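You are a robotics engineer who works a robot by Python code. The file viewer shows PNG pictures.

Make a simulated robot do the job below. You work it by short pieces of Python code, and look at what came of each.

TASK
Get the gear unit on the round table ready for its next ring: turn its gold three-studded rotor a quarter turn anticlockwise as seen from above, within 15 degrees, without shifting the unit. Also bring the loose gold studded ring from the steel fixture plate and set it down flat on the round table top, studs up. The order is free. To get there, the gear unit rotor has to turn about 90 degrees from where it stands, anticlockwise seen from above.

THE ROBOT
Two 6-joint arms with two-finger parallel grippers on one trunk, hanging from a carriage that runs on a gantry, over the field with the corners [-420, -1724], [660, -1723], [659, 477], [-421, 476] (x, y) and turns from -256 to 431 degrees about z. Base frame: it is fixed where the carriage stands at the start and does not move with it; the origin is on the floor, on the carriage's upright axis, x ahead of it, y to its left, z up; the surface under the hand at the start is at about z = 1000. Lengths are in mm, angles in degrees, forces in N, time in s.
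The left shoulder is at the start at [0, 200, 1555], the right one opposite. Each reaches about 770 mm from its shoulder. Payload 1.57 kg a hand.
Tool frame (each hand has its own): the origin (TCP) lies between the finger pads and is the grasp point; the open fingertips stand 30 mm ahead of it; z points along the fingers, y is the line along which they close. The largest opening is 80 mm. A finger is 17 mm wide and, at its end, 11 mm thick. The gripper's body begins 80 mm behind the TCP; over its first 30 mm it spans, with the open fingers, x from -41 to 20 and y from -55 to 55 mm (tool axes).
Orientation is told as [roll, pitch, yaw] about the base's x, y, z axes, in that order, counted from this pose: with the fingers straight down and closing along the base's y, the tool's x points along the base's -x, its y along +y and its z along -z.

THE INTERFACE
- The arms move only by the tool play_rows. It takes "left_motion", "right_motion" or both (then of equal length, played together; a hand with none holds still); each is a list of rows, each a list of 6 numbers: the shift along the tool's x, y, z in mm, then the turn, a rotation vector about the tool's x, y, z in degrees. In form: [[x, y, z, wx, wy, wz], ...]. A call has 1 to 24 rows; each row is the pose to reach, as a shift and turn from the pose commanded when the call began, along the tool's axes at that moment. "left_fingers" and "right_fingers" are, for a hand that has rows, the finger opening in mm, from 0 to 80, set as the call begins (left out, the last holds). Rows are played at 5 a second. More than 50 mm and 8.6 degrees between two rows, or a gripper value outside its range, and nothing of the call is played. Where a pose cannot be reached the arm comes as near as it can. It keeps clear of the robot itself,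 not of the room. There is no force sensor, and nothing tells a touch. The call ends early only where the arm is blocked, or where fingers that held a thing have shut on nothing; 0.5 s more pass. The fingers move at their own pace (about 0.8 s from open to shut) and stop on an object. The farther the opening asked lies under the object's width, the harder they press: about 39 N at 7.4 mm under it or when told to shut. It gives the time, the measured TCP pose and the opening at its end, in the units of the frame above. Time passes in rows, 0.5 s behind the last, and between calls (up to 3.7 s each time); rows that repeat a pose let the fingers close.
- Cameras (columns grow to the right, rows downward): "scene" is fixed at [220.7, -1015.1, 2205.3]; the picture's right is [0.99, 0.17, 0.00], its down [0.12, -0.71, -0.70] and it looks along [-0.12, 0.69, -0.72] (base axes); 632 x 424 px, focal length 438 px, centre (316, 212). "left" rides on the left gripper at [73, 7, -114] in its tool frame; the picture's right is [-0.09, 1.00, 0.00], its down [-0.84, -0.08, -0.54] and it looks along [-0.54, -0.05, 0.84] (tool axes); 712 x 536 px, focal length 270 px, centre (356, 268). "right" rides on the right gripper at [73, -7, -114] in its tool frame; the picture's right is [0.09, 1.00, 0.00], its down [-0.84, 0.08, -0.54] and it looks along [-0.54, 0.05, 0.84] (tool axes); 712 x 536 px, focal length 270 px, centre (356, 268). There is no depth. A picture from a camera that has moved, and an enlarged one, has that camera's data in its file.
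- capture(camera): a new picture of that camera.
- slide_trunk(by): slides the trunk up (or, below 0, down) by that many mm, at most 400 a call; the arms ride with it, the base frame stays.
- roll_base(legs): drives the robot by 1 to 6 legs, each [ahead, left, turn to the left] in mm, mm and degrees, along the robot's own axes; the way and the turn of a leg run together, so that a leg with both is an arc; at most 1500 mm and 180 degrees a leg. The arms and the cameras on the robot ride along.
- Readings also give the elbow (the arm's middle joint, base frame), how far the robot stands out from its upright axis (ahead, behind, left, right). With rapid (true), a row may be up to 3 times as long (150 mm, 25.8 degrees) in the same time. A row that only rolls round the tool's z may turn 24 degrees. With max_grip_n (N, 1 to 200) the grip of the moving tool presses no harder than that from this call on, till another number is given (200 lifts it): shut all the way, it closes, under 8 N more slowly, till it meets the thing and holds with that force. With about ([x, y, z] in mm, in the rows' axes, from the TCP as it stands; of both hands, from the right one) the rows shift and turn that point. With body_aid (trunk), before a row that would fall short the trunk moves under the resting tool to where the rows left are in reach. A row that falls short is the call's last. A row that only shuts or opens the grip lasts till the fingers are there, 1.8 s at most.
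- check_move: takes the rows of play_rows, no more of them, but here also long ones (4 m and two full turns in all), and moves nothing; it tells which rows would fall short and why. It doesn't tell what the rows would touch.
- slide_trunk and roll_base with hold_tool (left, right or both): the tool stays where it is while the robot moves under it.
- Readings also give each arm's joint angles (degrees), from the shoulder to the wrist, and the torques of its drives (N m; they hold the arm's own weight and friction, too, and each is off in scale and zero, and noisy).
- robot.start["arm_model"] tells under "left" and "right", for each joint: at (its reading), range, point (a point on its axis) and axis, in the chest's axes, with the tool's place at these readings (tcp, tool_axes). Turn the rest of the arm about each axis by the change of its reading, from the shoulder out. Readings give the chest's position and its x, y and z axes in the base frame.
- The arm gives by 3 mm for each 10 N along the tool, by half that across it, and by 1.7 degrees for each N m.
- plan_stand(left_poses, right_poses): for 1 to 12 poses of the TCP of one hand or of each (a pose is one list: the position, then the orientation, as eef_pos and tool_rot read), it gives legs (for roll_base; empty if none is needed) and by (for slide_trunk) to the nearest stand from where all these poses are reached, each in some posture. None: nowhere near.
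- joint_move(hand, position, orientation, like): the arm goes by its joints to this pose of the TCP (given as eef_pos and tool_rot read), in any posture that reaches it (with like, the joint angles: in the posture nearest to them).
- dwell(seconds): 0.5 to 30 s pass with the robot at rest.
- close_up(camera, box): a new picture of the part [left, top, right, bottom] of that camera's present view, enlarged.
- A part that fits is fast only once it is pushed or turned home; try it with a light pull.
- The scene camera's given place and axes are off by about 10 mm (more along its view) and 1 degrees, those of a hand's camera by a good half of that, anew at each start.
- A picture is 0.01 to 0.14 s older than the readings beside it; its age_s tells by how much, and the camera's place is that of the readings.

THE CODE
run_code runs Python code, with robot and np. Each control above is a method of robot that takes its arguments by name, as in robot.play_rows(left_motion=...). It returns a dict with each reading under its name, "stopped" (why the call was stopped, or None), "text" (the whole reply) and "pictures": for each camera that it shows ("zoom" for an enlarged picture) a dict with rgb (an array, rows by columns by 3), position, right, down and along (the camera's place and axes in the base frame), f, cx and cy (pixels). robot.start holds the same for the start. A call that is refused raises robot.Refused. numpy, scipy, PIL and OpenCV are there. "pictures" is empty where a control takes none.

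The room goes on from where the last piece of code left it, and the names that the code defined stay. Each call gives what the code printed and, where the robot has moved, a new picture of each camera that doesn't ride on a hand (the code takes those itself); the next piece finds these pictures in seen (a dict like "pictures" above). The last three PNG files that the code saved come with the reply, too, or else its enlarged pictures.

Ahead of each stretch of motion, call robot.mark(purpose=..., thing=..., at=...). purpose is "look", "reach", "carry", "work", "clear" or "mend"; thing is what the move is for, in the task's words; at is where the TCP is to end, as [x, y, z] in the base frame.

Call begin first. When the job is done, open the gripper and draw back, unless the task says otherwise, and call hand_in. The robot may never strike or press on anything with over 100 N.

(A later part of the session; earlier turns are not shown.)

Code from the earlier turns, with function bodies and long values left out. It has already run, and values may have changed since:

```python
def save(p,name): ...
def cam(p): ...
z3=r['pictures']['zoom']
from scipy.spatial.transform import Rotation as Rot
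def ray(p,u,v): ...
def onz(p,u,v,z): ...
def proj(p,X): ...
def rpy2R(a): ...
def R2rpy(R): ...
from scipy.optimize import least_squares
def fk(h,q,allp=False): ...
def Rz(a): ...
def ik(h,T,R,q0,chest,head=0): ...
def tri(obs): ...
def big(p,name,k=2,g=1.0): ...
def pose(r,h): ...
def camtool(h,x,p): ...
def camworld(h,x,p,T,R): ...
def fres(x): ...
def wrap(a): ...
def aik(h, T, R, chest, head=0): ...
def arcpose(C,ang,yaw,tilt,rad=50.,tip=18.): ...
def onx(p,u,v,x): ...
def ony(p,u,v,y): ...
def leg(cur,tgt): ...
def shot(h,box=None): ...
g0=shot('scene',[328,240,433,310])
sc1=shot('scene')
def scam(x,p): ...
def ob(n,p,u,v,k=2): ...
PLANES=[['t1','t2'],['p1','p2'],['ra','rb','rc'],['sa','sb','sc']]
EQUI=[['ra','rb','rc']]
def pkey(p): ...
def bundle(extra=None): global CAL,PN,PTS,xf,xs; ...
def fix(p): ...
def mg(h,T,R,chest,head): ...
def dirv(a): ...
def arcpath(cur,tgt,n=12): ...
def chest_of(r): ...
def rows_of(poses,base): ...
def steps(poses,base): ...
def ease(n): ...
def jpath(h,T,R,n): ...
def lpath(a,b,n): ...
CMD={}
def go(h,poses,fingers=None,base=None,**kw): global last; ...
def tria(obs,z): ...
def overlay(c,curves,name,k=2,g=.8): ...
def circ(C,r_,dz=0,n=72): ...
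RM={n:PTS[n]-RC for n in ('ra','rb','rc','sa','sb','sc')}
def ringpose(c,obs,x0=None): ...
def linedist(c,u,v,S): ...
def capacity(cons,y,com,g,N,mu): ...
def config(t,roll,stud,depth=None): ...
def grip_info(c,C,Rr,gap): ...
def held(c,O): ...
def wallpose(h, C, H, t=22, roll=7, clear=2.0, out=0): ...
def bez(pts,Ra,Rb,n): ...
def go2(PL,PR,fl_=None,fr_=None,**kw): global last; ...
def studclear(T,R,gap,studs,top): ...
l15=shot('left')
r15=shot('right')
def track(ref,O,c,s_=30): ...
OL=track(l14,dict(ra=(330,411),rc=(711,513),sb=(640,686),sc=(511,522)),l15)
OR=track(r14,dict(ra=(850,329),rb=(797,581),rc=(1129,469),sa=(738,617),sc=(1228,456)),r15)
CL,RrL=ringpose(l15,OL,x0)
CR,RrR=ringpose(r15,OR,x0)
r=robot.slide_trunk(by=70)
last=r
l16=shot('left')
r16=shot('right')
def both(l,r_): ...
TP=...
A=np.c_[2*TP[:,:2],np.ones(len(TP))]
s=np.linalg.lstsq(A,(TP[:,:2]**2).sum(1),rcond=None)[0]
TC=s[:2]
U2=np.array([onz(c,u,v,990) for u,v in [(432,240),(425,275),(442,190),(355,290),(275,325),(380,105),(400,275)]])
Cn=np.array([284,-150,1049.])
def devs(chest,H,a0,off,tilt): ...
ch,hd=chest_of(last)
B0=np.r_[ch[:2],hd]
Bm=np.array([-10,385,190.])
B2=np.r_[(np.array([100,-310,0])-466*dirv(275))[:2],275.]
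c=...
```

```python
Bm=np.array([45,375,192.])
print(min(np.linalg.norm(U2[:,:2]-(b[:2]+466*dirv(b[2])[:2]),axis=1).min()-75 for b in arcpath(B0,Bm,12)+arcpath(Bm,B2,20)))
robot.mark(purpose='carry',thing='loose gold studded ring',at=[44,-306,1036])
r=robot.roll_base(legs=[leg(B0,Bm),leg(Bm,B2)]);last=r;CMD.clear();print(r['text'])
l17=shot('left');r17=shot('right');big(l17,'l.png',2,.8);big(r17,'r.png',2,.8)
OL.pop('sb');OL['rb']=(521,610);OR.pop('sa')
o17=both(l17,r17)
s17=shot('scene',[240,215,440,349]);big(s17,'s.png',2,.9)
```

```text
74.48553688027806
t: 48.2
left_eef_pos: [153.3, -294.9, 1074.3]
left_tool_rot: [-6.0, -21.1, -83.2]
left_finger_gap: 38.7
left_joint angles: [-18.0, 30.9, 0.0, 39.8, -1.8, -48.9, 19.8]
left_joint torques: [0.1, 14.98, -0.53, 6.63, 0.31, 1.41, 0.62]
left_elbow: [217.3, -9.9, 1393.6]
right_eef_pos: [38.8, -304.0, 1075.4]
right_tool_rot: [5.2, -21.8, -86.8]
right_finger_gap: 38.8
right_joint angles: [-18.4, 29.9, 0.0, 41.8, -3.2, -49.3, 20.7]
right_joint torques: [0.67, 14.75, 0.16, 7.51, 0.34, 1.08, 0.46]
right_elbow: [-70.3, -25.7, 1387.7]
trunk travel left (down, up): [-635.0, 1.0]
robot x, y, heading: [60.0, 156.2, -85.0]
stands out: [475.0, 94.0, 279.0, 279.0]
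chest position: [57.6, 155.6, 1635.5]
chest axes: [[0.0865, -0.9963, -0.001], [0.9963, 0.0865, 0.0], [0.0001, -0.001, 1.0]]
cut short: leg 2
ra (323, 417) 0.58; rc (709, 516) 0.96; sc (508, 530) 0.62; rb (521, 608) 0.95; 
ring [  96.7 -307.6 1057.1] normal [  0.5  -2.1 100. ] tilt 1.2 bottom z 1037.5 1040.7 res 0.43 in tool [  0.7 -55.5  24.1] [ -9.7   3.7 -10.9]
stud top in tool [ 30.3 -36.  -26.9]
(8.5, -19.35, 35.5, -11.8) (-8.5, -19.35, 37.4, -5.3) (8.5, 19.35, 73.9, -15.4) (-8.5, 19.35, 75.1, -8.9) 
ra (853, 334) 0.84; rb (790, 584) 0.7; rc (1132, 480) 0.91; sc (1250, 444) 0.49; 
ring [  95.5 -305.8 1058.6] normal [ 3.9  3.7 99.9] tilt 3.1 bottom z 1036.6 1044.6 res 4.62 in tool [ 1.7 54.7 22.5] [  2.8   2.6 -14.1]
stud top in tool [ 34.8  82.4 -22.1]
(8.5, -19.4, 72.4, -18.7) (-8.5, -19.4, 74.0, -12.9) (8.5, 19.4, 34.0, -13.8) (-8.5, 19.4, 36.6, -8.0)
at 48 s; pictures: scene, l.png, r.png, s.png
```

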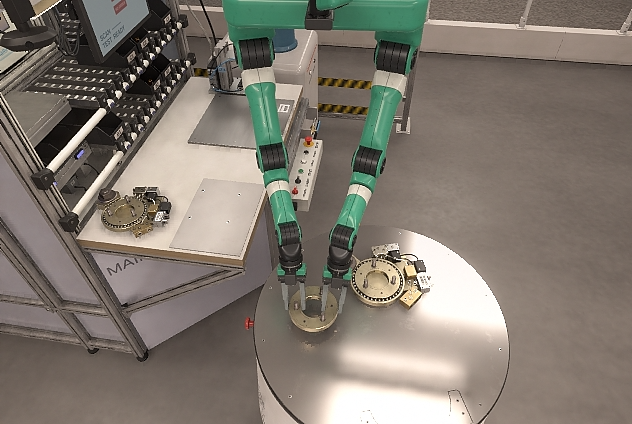

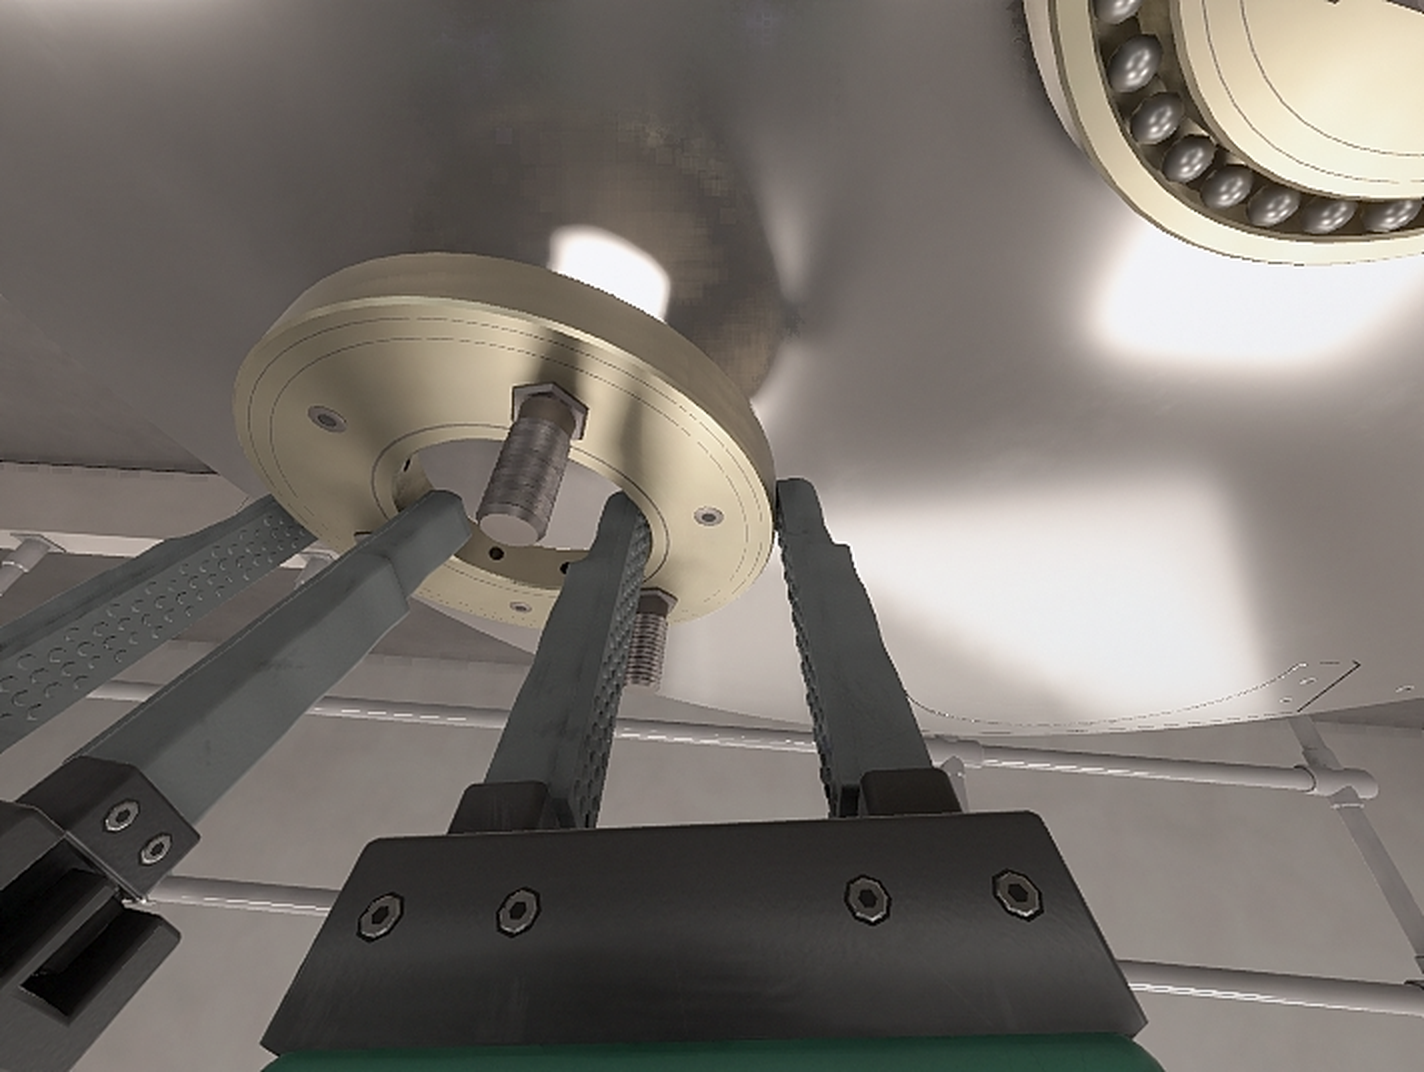

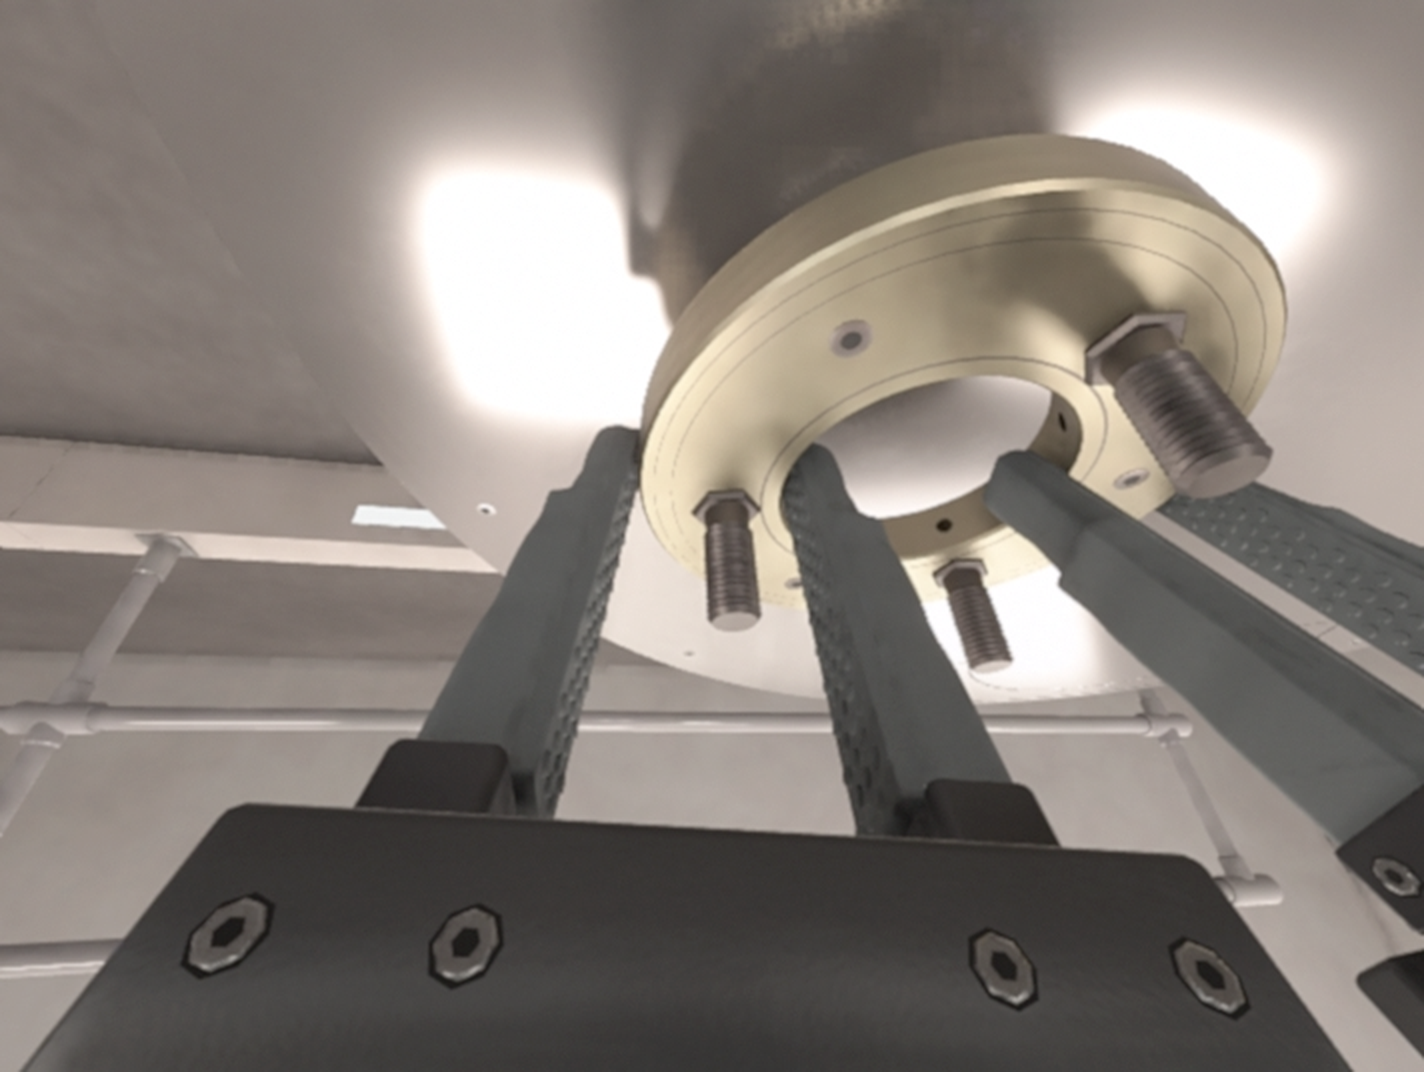

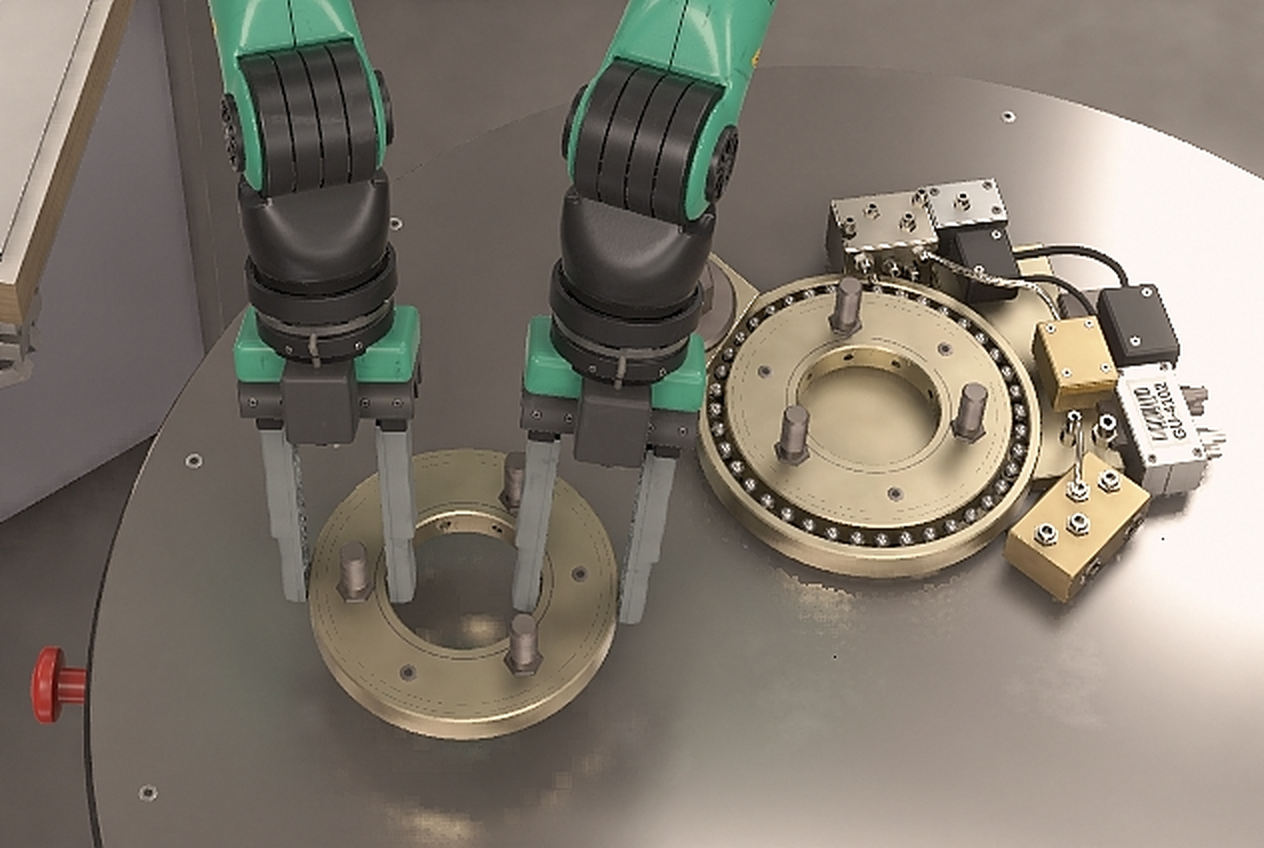

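```python
ob('t3',r17,486,510);ob('t3',s17,148,793);PLANES[0].append('t3')
ob('hb',l17,521,607);ob('hb',s17,408,673);ob('hb',r17,795,583)
ob('hc',l17,709,516);ob('hc',s17,580,574);ob('hc',r17,1131,479)
ob('ha',l17,326,419);ob('ha',r17,851,339)
ob('hsb',r17,992,666);ob('hsb',s17,525,623)
ob('hsa',r17,733,623);ob('hsa',s17,352,550)
bundle()
HC=np.mean([PTS[n] for n in ('ha','hb','hc')],0);zt=PTS['t3'][2];print(HC,zt)
dz=HC[2]-18-zt+2.5;print(dz);assert 37<dz<45
r=robot.slide_trunk(by=-float(dz));last=r;print(r['text'])
l18=shot('left');r18=shot('right');big(l18,'l.png',1,.8);big(r18,'r.png',1,.8)
s18=shot('scene',[262,275,367,345]);big(s18,'s.png',2,.9)
```

```text
rms 0.5073563813081786 max 2.159686052258475 {'left': array([ 0.62, -4.96, -5.61,  0.56,  0.23, -0.74]), 'right': array([ 1.11,  2.18, 15.59, -0.11,  0.14, -0.25])} [-0.32 -3.83 -6.59  0.05  0.24  0.41]
t1 [ 663.1 -329.7  998.3] [1.9 1.3 1. ] [0.4, 1.0]
t2 [ 640.9 -141.1  998.2] [1.3 0.9 0.9] [0.4, 0.6, 0.3]
p1 [-243.1  938.4  970.3] [1.5 2.1 1.1] [0.4, 0.2]
p2 [-613.1  937.   970.3] [1.3 1.5 1. ] [0.2, 0.6, 0.3]
bc [-203.3 1138.2  956.4] [3.9 7.  3.7] [1.2, 1.3, 2.1]
cf [-488.4 1021.5 1241.9] [1.9 2.6 1.3] [0.4, 0.2, 0.2]
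lt [-602.8 1007.2 1088.2] [2.  2.7 1.6] [0.1, 0.2, 0.2]
ra [-491.5  796.1  987.9] [0.6 0.6 0.7] [0.2, 0.2, 0.3, 0.3]
rb [-563.4  862.   987.8] [0.8 0.7 0.7] [0.4, 0.5, 0.1, 0.5]
rc [-584.5  766.8  987.8] [0.8 0.6 0.7] [0.2, 0.4, 0.3, 0.4]
sa [-513.3  848.2 1021.8] [0.7 0.7 0.6] [1.2, 0.5, 0.2]
sb [-597.5  819.4 1021.7] [1.  0.9 0.7] [0.4, 0.3, 0.4]
sc [-533.4  757.8 1021.7] [0.7 0.5 0.7] [0.2, 0.2, 0.5]
t3 [ -38.9 -410.5  998.2] [0.8 1.1 0.9] [0.4, 0.3]
hb [  78.9 -361.1 1056. ] [0.6 1.  0.7] [0.3, 0.2, 0.2]
hc [ 151.4 -296.1 1057.4] [0.5 0.7 0.7] [0.0, 0.1, 0.1]
ha [  59.5 -266.  1058.4] [0.5 0.6 0.8] [0.0, 0.0]
hsb [ 131.4 -346.5 1090. ] [0.8 1.  0.7] [0.3, 0.6]
hsa [  46.  -321.2 1091.6] [0.6 1.1 0.7] [0.1, 0.2]
[  96.6 -307.7 1057.2] 998.1718202123712
43.575221604418516
t: 49.5
left_eef_pos: [152.9, -295.5, 1034.9]
left_tool_rot: [-5.0, -20.5, -83.4]
left_finger_gap: 38.3
left_joint angles: [-18.3, 31.4, 0.0, 39.9, -2.6, -50.3, 20.3]
left_joint torques: [0.2, 12.15, -0.36, 5.25, 0.51, 1.2, 0.51]
left_elbow: [214.7, -10.3, 1352.9]
right_eef_pos: [40.7, -305.3, 1034.3]
right_tool_rot: [4.6, -22.0, -86.0]
right_finger_gap: 38.6
right_joint angles: [-18.7, 29.7, 0.0, 42.5, -3.9, -49.9, 20.8]
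right_joint torques: [0.24, 12.43, 0.07, 5.08, 0.01, 0.59, 0.56]
right_elbow: [-68.2, -28.1, 1347.1]
trunk travel left (down, up): [-592.0, 44.0]
robot x, y, heading: [60.0, 156.2, -85.0]
stands out: [475.0, 94.0, 279.0, 280.0]
chest position: [57.3, 155.5, 1593.0]
chest axes: [[0.0868, -0.9962, -0.0006], [0.9962, 0.0868, 0.0001], [0.0, -0.0007, 1.0]]
at 49 s; pictures: scene, l.png, r.png, s.png
```

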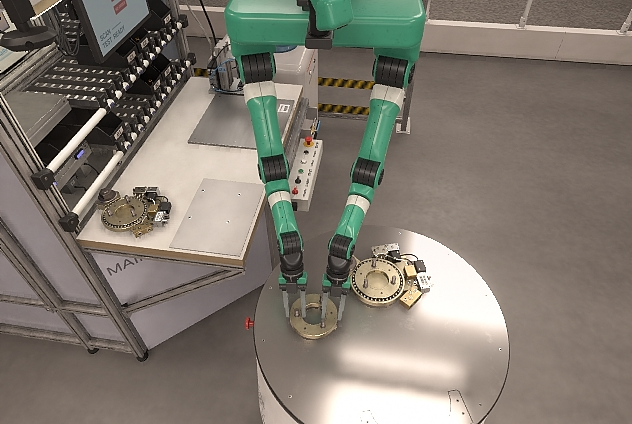

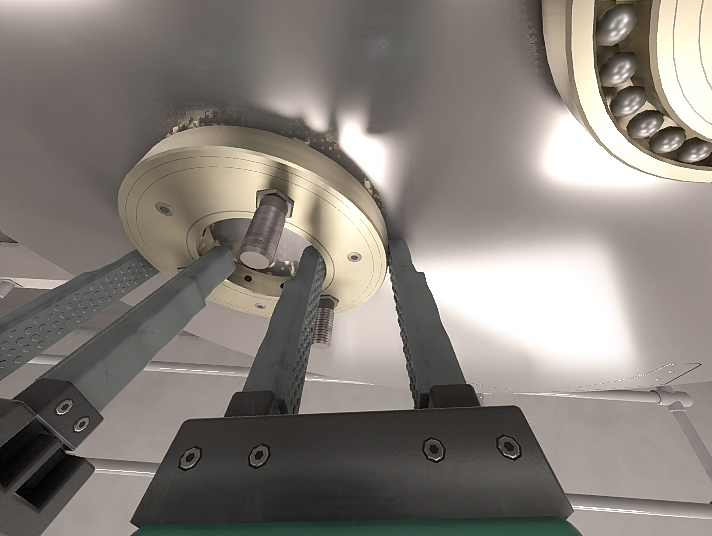

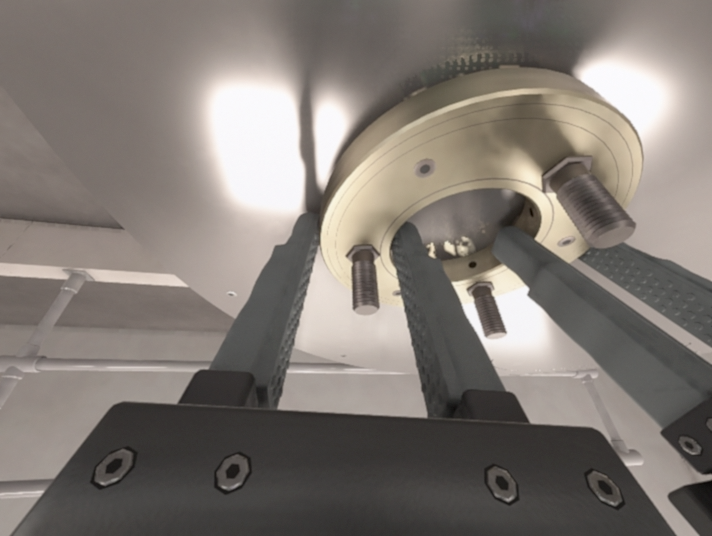

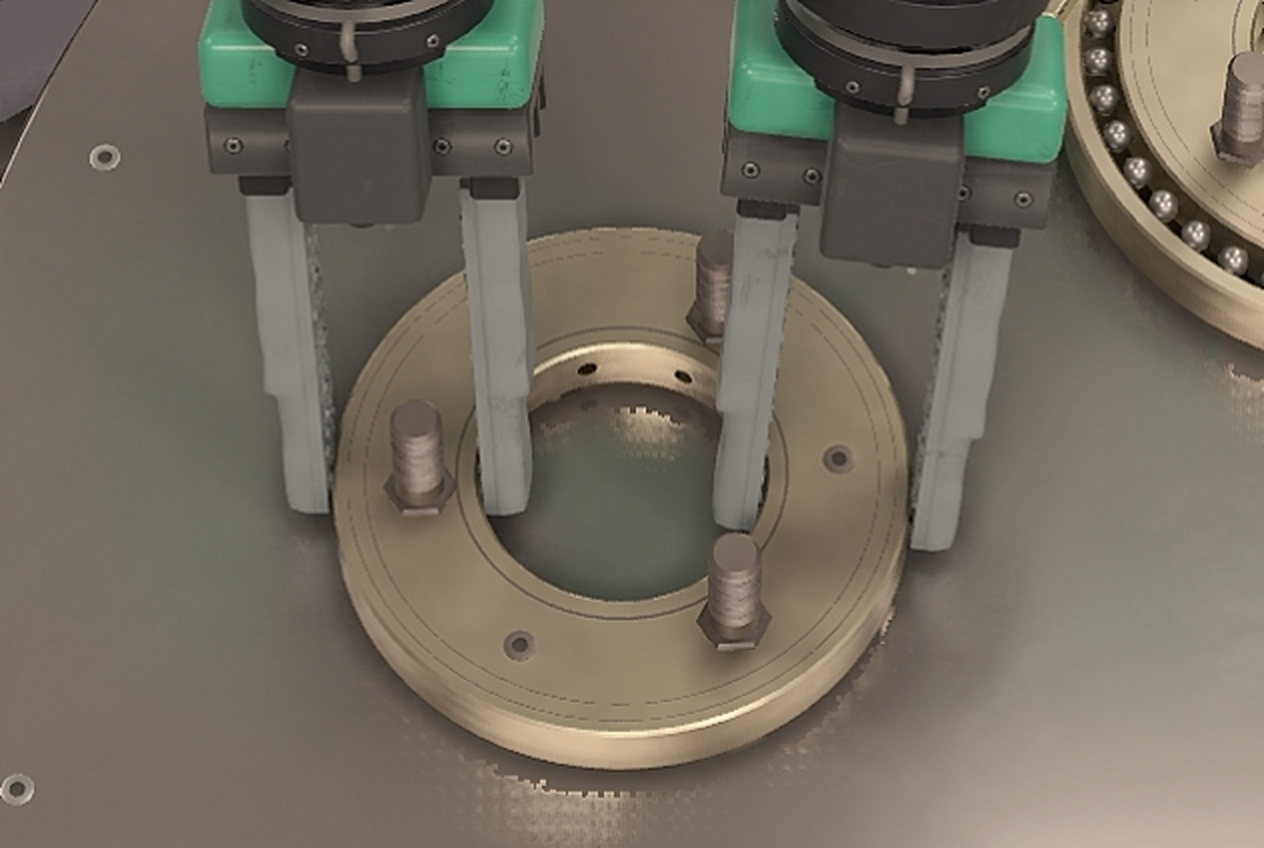

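```python
robot.mark(purpose='clear',thing='loose gold studded ring',at=[41,-305,1076])
r=robot.play_rows(left_motion=[[0,0,-1,0,0,0]],right_motion=[[0,0,-1,0,0,0]],left_fingers=54,right_fingers=54);print(r['stopped'],r['left_finger_gap'],r['right_finger_gap'])
assert r['left_finger_gap']>50 and r['right_finger_gap']>50
r=robot.slide_trunk(by=42);last=r;CMD.clear();print(r['text'])
c=fix(g0)
for z in (1018,1022,1026):
    S=np.array([onz(c,u/2,v/2,z) for u,v in [(398,408),(740,365),(647,641)]]);print(S.mean(0),np.linalg.norm(S-S.mean(0),axis=1).round(2).tolist())
    St=np.array([onz(c,u/2,v/2,z+34) for u,v in [(560,246),(797,447),(457,492)]])-S.mean(0);print('  studs',np.hypot(St[:,0],St[:,1]),np.degrees(np.arctan2(St[:,1],St[:,0])))
Q=np.array([onz(c,u/2,v/2,999) for u,v in [(300,640),(400,742),(500,786),(620,802),(750,783),(840,730)]]);A=np.c_[2*Q[:,:2],np.ones(len(Q))];s=np.linalg.lstsq(A,(Q[:,:2]**2).sum(1),rcond=None)[0];print('housing foot',s[:2],np.linalg.norm(Q[:,:2]-s[:2],axis=1))
ch,hd=chest_of(last)
Cn=np.array([284,-147,1047.])
for tilt in (24,28,32,36):
    print(tilt)
    for d,es in ((0,(15,20,25,30)),(22,(5,10,15)),(45,(0,)),(68,(-5,-10,-15)),(90,(-15,-20,-25,-30))):
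        print('  ',d,[(e,round(mg('left',*arcpose(Cn,225+d,225+d+e,tilt,53),ch,hd))) for e in es],end='')
    print()
```

```text
None 54.3 53.5
t: 51.5
left_eef_pos: [153.3, -294.7, 1075.9]
left_tool_rot: [-6.0, -21.1, -83.0]
left_finger_gap: 54.3
left_joint angles: [-18.0, 30.6, 0.0, 40.7, -1.6, -49.5, 19.6]
left_joint torques: [-0.81, 9.83, -0.44, 3.52, 0.15, 0.31, -0.1]
left_elbow: [213.2, -8.7, 1391.8]
right_eef_pos: [40.0, -304.6, 1074.5]
right_tool_rot: [5.1, -22.1, -86.7]
right_finger_gap: 53.5
right_joint angles: [-18.6, 29.7, 0.0, 42.1, -3.5, -49.5, 21.0]
right_joint torques: [-0.27, 10.17, 0.07, 4.51, 0.0, 0.28, -0.05]
right_elbow: [-69.9, -26.5, 1388.9]
trunk travel left (down, up): [-634.0, 2.0]
robot x, y, heading: [60.0, 156.1, -85.0]
stands out: [476.0, 94.0, 279.0, 279.0]
chest position: [58.3, 154.4, 1634.7]
chest axes: [[0.0868, -0.9962, 0.0], [0.9962, 0.0868, 0.0], [0.0, 0.0, 1.0]]
[ 284.6 -145.5 1018. ] [56.52, 56.43, 56.54]
  studs [51.4 52.1 53.4] [ 108.   -10.1 -134.7]
[ 284.4 -148.4 1022. ] [56.33, 56.24, 56.35]
  studs [51.2 51.9 53.3] [ 108.1  -10.2 -134.6]
[ 284.2 -151.3 1026. ] [56.15, 56.06, 56.16]
  studs [50.9 51.8 53.2] [ 108.1  -10.3 -134.6]
housing foot [ 284.9 -147.9] [91.7 92.6 92.  91.3 92.3 92. ]
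24
   0 [(15, -9), (20, -7), (25, -6), (30, -5)]   22 [(5, -6), (10, -5), (15, -4)]   45 [(0, -3)]   68 [(-5, -4), (-10, -4), (-15, -3)]   90 [(-15, -6), (-20, -5), (-25, -4), (-30, -4)]
28
   0 [(15, -5), (20, -3), (25, -2), (30, 0)]   22 [(5, -1), (10, 0), (15, 1)]   45 [(0, 2)]   68 [(-5, 1), (-10, 2), (-15, 2)]   90 [(-15, -2), (-20, 0), (-25, 1), (-30, 2)]
32
   0 [(15, -2), (20, 1), (25, 3), (30, 5)]   22 [(5, 3), (10, 5), (15, 7)]   45 [(0, 8)]   68 [(-5, 6), (-10, 8), (-15, 8)]   90 [(-15, 3), (-20, 5), (-25, 6), (-30, 8)]
36
   0 [(15, 1), (20, 5), (25, 8), (30, 11)]   22 [(5, 8), (10, 11), (15, 13)]   45 [(0, 14)]   68 [(-5, 12), (-10, 14), (-15, 14)]   90 [(-15, 7), (-20, 10), (-25, 12), (-30, 14)]
at 51 s; pictures: scene
```

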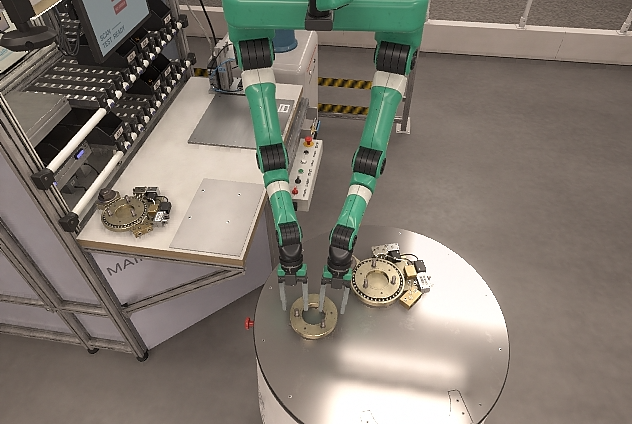

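```python
pairs={'nut':((217,207),(127,121)),'f1':((557,122),(262,113)),'f2':((601,95),(286,108)),'f3':((671,114),(302,114)),'f4':((696,65),(319,103)),'g1':((941,325),(346,188)),'g2':((1015,316),(373,190)),'g3':((972,410),(337,213)),'g4':((1046,400),(364,215)),'b1':((1125,257),(423,177)),'b2':((1103,349),(397,196))}
c1,c2=fix(g0),fix(z3);ROT=np.array([284.4,-148.4,1022.])
C2=np.mean([onz(c2,u,v,981) for u,v in [(173,193),(288,194),(198,267)]],0)
def f(x):
    P=x[1:].reshape(-1,3);return np.ravel([np.r_[proj(c1,ROT+p)-np.array(a)/2,proj(c2,C2+Rz(x[0])@p)-b] for p,(a,b) in zip(P,pairs.values())])
s=least_squares(f,np.zeros(1+3*len(pairs)));print(s.x[0],abs(s.fun).max())
for n,p in zip(pairs,s.x[1:].reshape(-1,3)): print(n,ROT+p)
TILT=36
def turnpose(C,a0,d,rad,zg,tip=16):
    e=22-40*d/90
    return arcpose(np.r_[C[:2],zg],a0+d,a0+d+e,TILT,rad,tip)
for d in range(0,91,15):
    T,R=turnpose(ROT,225.4,d,53.3,1046);print(d,T,round(mg('left',T,R,ch,hd),1),'cam',T+R@[78,7,-116],'tip',(T+R@[8.5,0,30])[2].round(1))
Ts,Rs=turnpose(ROT,225.4,0,53.3,1046)
Rpre=rpy2R([0,-46,251]);Tpre=Ts+[0,0,36]-14*dirv(247)
T0,R0l=pose(last,'left')
PL=bez([T0,T0+[0,-8,45],Tpre+[-25,-40,22],Tpre],R0l,Rpre,10)
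# pitch up early, as the wrist needs it while the hand rises
w=Rot.from_matrix(R0l.T@Rpre).as_rotvec();PL=[(T,R0l@Rot.from_rotvec(w*(1-(1-s_)**2)).as_matrix()) for (T,_),s_ in zip(PL,ease(10))]
rst=[np.array(p) for p in ([131.4,-346.5],[46,-321],[111,-257])]
for T,R in PL: print(T,round(mg('left',T,R,ch,hd),1),round(studclear(T,R,54,rst,1051),1),round(studclear(T,R,44,[ROT+52*dirv(a) for a in (108,-10,225)],1056),1))
T1,R1=pose(last,'right');TRr=np.r_[(ch+Rz(hd)@[500,-190,0])[:2],1170];RRr=rpy2R([0,-45,hd])
PR=jpath('right',TRr,RRr,10)
PR2=bez([T1,T1+[0,-15,50],TRr+[50,0,-20],TRr],R1,RRr,10)
w=Rot.from_matrix(R1.T@RRr).as_rotvec();PR=[(T,R1@Rot.from_rotvec(w*(1-(1-s_)**1.6)).as_matrix()) for (T,_),s_ in zip(PR2,ease(10))]
for T,R in PR: print(T,round(mg('right',T,R,ch,hd),1),round(studclear(T,R,54,rst,1051),1))
print(steps(PL,(T0,R0l)),steps(PR,(T1,R1)))
print(robot.check_move(left_motion=rows_of(PL,(T0,R0l)),right_motion=rows_of(PR,(T1,R1)))['text'])
```

```text
-9.500790651900456 3.701476153272864
nut [ 173.6 -103.6 1059.4]
f1 [ 265.1  -48.6 1047.3]
f2 [ 277.1  -33.1 1043. ]
f3 [ 297.1  -38.2 1045.1]
f4 [ 303.2  -20.7 1046.3]
g1 [ 375.5  -94.9 1035.5]
g2 [ 396.1  -87.1 1033.2]
g3 [ 384.5 -122.1 1034.8]
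g4 [ 404.8 -114.3 1032.5]
b1 [ 426.7  -60.  1031.9]
b2 [ 420.6  -91.7 1032.3]
0 [ 250.6 -177.7 1058.9] 7.1 cam [ 307.5  -59.2 1106.9] tip 1029.7
15 [ 260.4 -185.6 1058.9] 11.1 cam [ 299.5  -60.1 1106.9] tip 1029.7
30 [ 271.9 -190.6 1058.9] 13.7 cam [ 292.5  -60.8 1106.9] tip 1029.7
45 [ 284.4 -192.3 1058.9] 14.9 cam [ 285.9  -60.8 1106.9] tip 1029.7
60 [ 296.8 -190.5 1058.9] 14.6 cam [ 279.2  -60.3 1106.9] tip 1029.7
75 [ 308.3 -185.5 1058.9] 12.8 cam [ 272.   -59.1 1106.9] tip 1029.7
90 [ 318.  -177.5 1058.9] 9.6 cam [ 263.8  -57.7 1106.9] tip 1029.7
[ 154.2 -295.  1083.9] 4.0 26.8 110.5
[ 158.2 -291.6 1093.1] 3.8 35.3 109.8
[ 166.6 -282.6 1101.5] 4.6 35.6 103.7
[ 179.3 -267.5 1107.5] 6.3 38.2 92.0
[ 195.3 -247.7 1110.5] 8.5 49.1 76.3
[ 212.4 -225.8 1110.5] 10.4 67.7 58.7
[ 228.4 -204.5 1107.8] 11.4 86.1 40.8
[ 241.5 -186.5 1103.6] 11.6 102.9 27.1
[ 250.6 -173.1 1098.9] 11.3 115.8 21.3
[ 256.1 -164.8 1094.9] 11.1 123.8 18.9
q1 [ -1.6  13.7   0.   79.7  -1.5 -48.4   2.2]
[  39.1 -307.8 1083.8] 4.2 18.0
[  35.  -313.  1095.7] 3.1 19.8
[  26.3 -320.2 1108.6] 2.9 29.1
[  12.7 -328.9 1121.5] 3.4 42.9
[  -5.  -338.  1133.5] 4.4 58.2
[ -25.1 -346.5 1144.1] 5.7 76.6
[ -45.2 -353.2 1153.1] 6.8 95.8
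[ -63.2 -357.6 1160.4] 7.3 113.1
[ -77.7 -359.7 1166.1] 7.2 126.7
[ -87.6 -360.2 1170. ] 6.6 136.0
(np.float64(27.86110676789022), np.float64(5.706855019572269)) (np.float64(24.196110179421265), np.float64(3.499884830301344))
every row is in reach
at 51 s; pictures: scene
```

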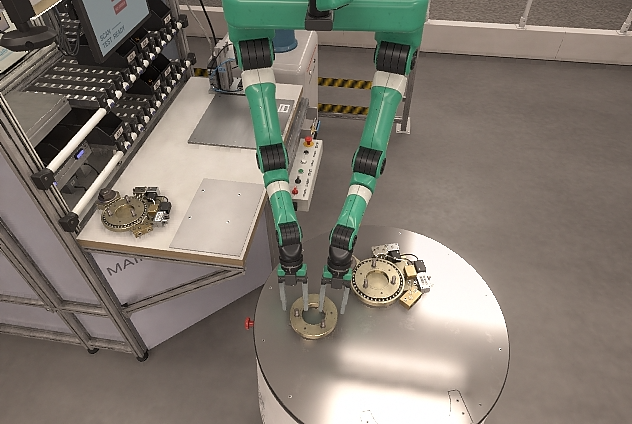

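```python
Rpre=rpy2R([0,-42,250]);w=Rot.from_matrix(R0l.T@Rpre).as_rotvec()
PL=[(T,R0l@Rot.from_rotvec(w*(1-(1-s_)**2.6)).as_matrix()) for (T,_),s_ in zip(PL,ease(10))]
m=[round(mg('left',T,R,ch,hd),1) for T,R in PL];print(m);assert min(m)>2
robot.mark(purpose='reach',thing='gear unit rotor',at=[float(v) for v in Ts])
go2(PL,PR,40,80)
l19=shot('left');big(l19,'l.png',2,.8)
u,v=proj(l19,ROT+[-12,-25,12]);print(u,v)
l19z=shot('left',[u-150,0,u+150,226]);big(l19z,'lz.png',2,.8)
g1=shot('scene',[328,240,433,310]);big(g1,'g.png',2,.9)
```

```text
[np.float64(4.1), np.float64(4.0), np.float64(4.6), np.float64(5.4), np.float64(6.1), np.float64(6.5), np.float64(6.5), np.float64(6.4), np.float64(6.2), np.float64(6.2)]
left pos [ 256.9 -166.4 1095.5] rot [0.0, -42.1, -110.0] err [ 0.8 -1.6  0.6] [-0.1  0.  -0. ] gap 40.5 q [9.8, -10.9, 0.0, 91.9, 30.6, -48.7, -48.5] tau [-1.32, 3.52, -0.59, 3.72, 0.47, 0.52, -0.08]
right pos [ -88.4 -360.6 1170.2] rot [0.2, -45.0, -84.9] err [-0.8 -0.4  0.2] [ 0.  -0.1  0.3] gap 79.6 q [-1.6, 13.8, 0.0, 79.8, -1.2, -48.7, 1.8] tau [-0.14, 8.36, 0.06, 4.9, 0.03, 0.8, -0.03]
stopped None t 54.1 chest [58.3, 154.5, 1634.7]
379.2000050929516 177.91113359675063
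at 54 s; pictures: scene, l.png, lz.png, g.png
```

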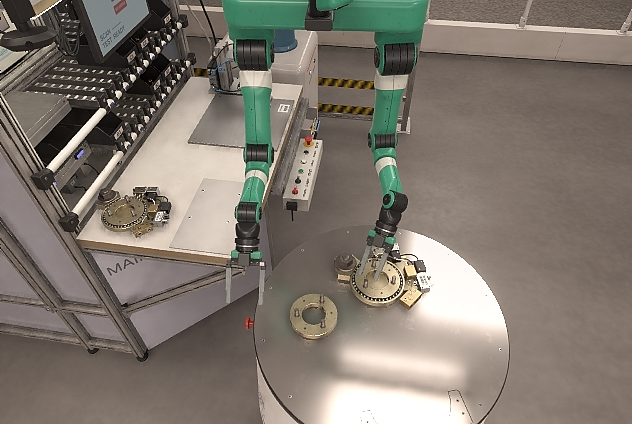

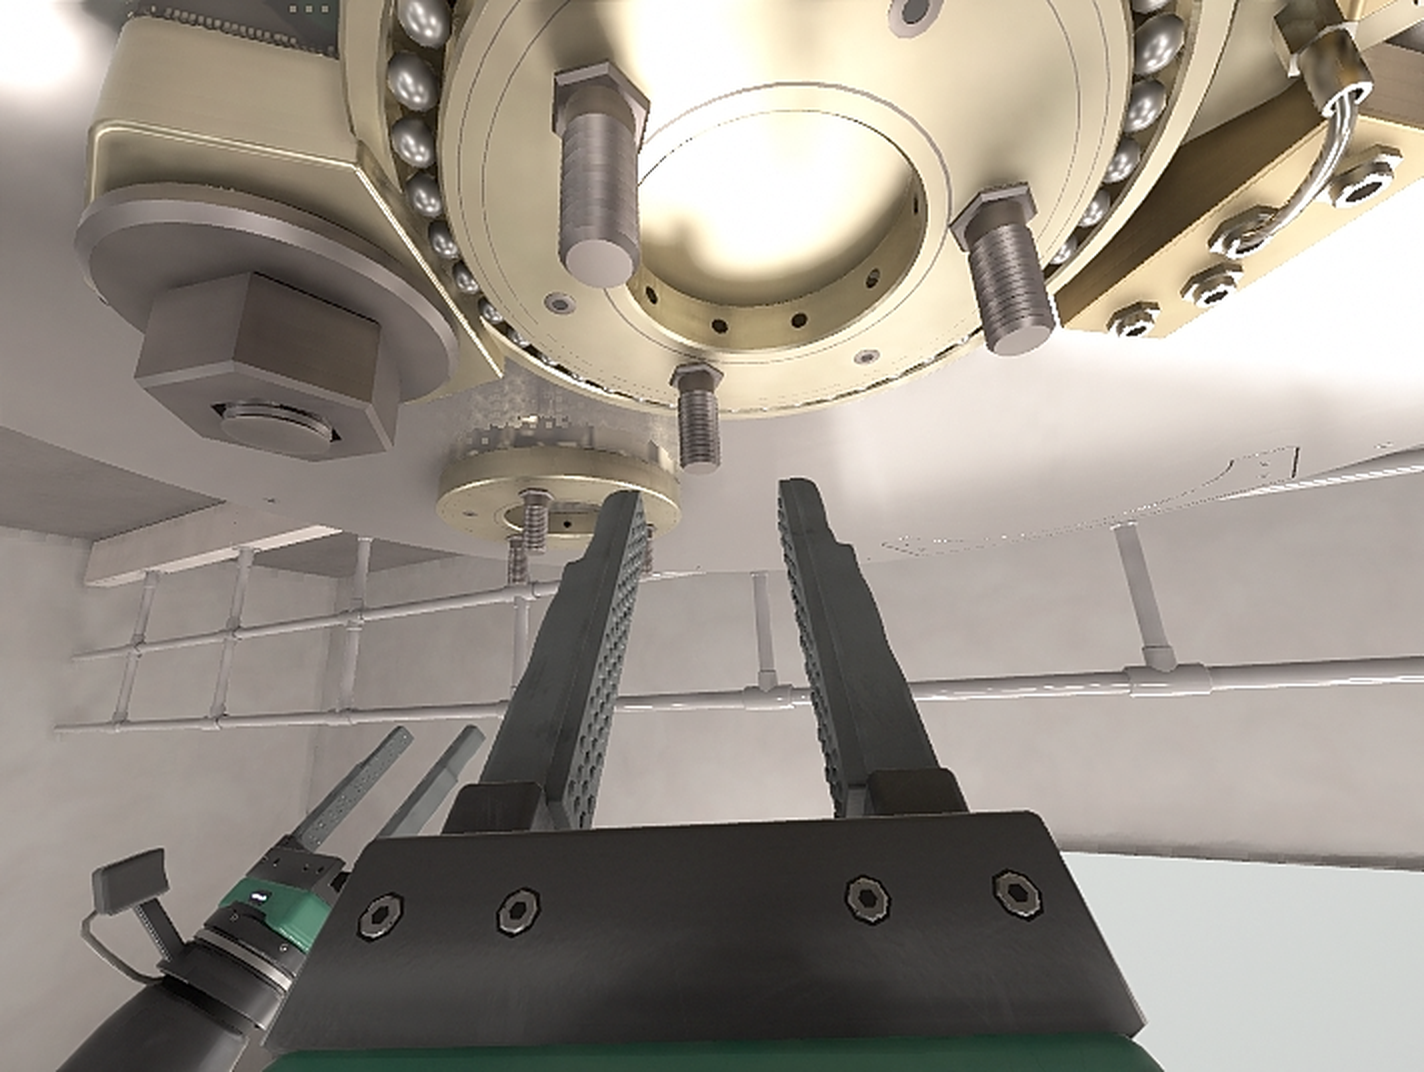

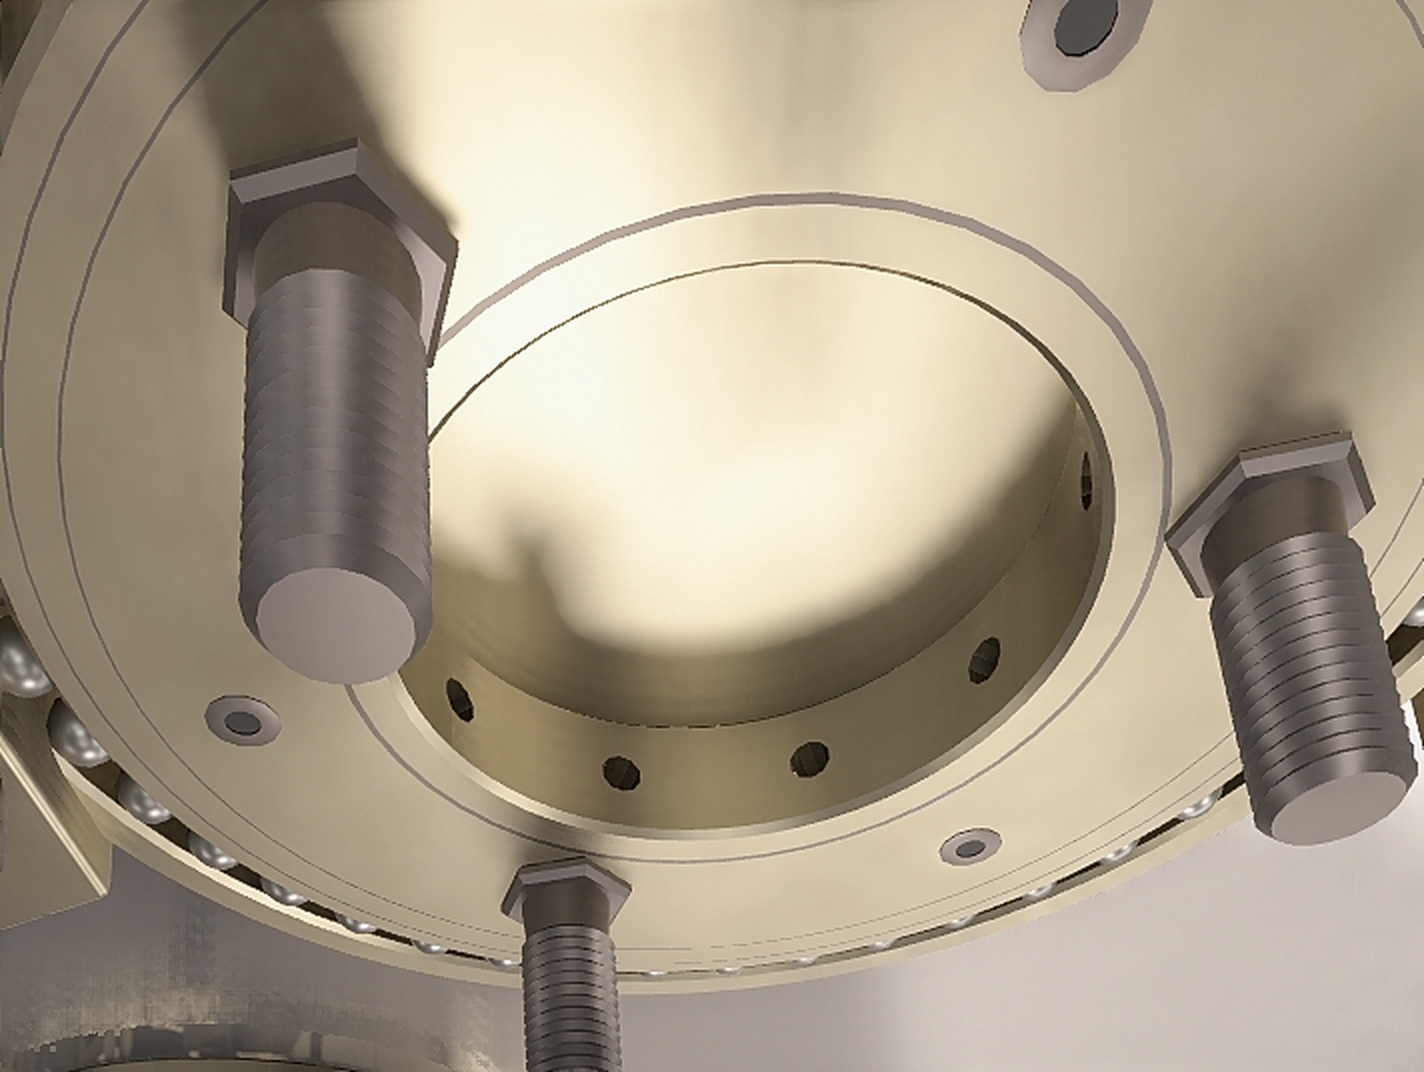

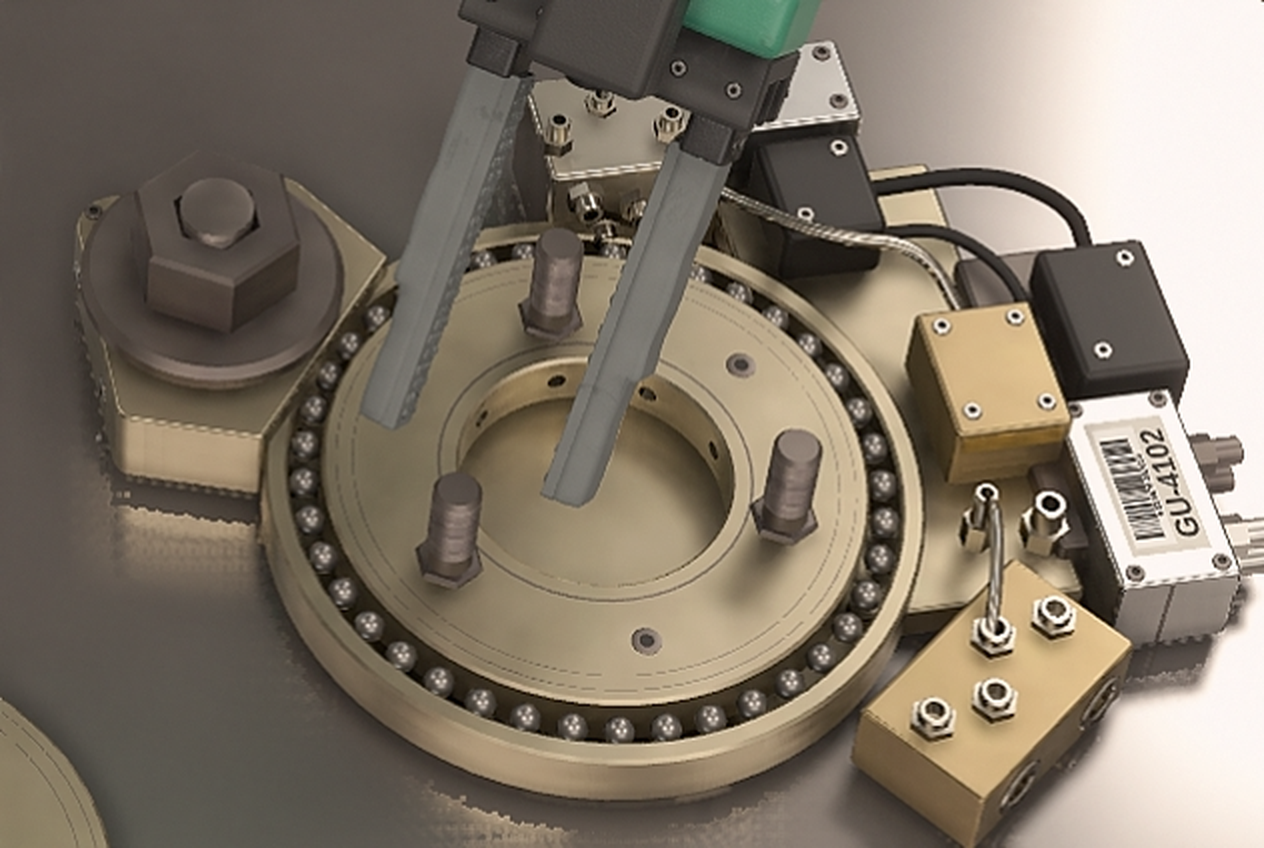

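```python
ob('ga',l19z,242,721);ob('ga',g0,398,408)
ob('gb',l19z,1087,19);ob('gb',g0,740,365)
ob('gc',l19z,970,847);ob('gc',g0,647,641)
ob('s1',l19z,336,627);ob('s1',g0,560,245)
ob('s2',l19z,1338,809);ob('s2',g0,798,446)
ob('s3',l19,701,469);ob('s3',g0,457,490)
ob('nut',l19,276,432);ob('nut',g0,217,207)
PLANES.append(['ga','gb','gc']);PLANES.append(['s1','s2','s3']);EQUI.append(['ga','gb','gc'])
bundle()
ROT=np.mean([PTS[n] for n in ('ga','gb','gc')],0);print(ROT,np.linalg.norm(PTS['ga']-ROT))
for n in ('s1','s2','s3'): d=PTS[n]-ROT;print(n,np.hypot(*d[:2]),np.degrees(np.arctan2(d[1],d[0])),d[2])
print(PN[pkey(l19)])
overlay(fix(l19),[circ(ROT,74.5,-1.2),circ(ROT,37,-1.2),circ(ROT,92,-2)],'o.png')
```

```text
rms 0.48459434439624477 max 2.2512888009306056 {'left': array([ 0.66, -4.82, -5.88,  0.59,  0.22, -0.74]), 'right': array([ 1.14,  2.34, 15.36, -0.07,  0.12, -0.23])} [-0.21 -2.9  -4.84  0.08  0.22  0.43]
t1 [ 662.3 -329.5  998.4] [1.8 1.2 0.9] [0.4, 1.1]
t2 [ 640.1 -141.1  998.3] [1.1 0.8 0.9] [0.3, 0.6, 0.5]
p1 [-242.9  938.   970.4] [1.5 2.  1.1] [0.4, 0.2]
p2 [-612.8  936.9  970.4] [1.3 1.5 1. ] [0.2, 0.7, 0.3]
bc [-203.2 1137.9  956.4] [3.7 6.8 3.6] [1.1, 1.3, 2.0]
cf [-488.1 1021.4 1241.8] [1.8 2.6 1.3] [0.4, 0.2, 0.2]
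lt [-602.5 1007.  1088.3] [2.  2.7 1.6] [0.1, 0.1, 0.2]
ra [-491.3  795.9  988.1] [0.6 0.6 0.7] [0.2, 0.3, 0.3, 0.3]
rb [-563.2  861.8  987.9] [0.8 0.7 0.7] [0.4, 0.5, 0.1, 0.5]
rc [-584.3  766.7  988. ] [0.7 0.5 0.7] [0.2, 0.4, 0.3, 0.4]
sa [-513.1  848.  1021.9] [0.7 0.7 0.6] [1.1, 0.5, 0.2]
sb [-597.3  819.3 1021.8] [1.  0.8 0.7] [0.4, 0.3, 0.4]
sc [-533.3  757.7 1021.9] [0.6 0.5 0.7] [0.2, 0.2, 0.5]
t3 [ -39.1 -410.2  998.3] [0.8 1.  0.9] [0.4, 0.3]
hb [  78.7 -361.  1056.1] [0.6 0.9 0.7] [0.3, 0.2, 0.2]
hc [ 151.3 -296.  1057.5] [0.5 0.7 0.7] [0.1, 0.1, 0.0]
ha [  59.3 -265.9 1058.6] [0.5 0.6 0.8] [0.1, 0.0]
hsb [ 131.2 -346.4 1090.1] [0.7 0.9 0.7] [0.3, 0.5]
hsa [  45.9 -321.2 1091.7] [0.6 1.  0.7] [0.1, 0.3]
ga [ 229.1 -138.7 1025. ] [0.5 0.6 0.6] [0.1, 0.2]
gb [ 321.4 -109.6 1025.2] [0.5 0.6 0.7] [0.1, 0.2]
gc [ 300.5 -204.1 1024.9] [0.5 0.7 0.6] [0.2, 0.6]
s1 [ 267.9 -101.5 1058.5] [0.5 0.6 0.6] [0.1, 0.2]
s2 [ 334.9 -159.4 1058.7] [0.5 0.7 0.6] [0.0, 0.1]
s3 [ 246.5 -187.7 1058.6] [0.5 0.7 0.6] [0.2, 0.1]
nut [ 173.4 -106.7 1063.1] [0.6 0.6 0.7] [0.0, 0.0]
[ 283.7 -150.8 1025. ] 55.94103009774871
s1 51.77460473019803 107.78579268945886 33.509954967662225
s2 51.95296821085423 -9.562594884272842 33.61119120493299
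s3 52.426538112409894 -135.18895223773572 33.579502804665026
[ 0.4  0.1  0.1 -0.  -0.   0. ]
at 54 s; pictures: o.png
```

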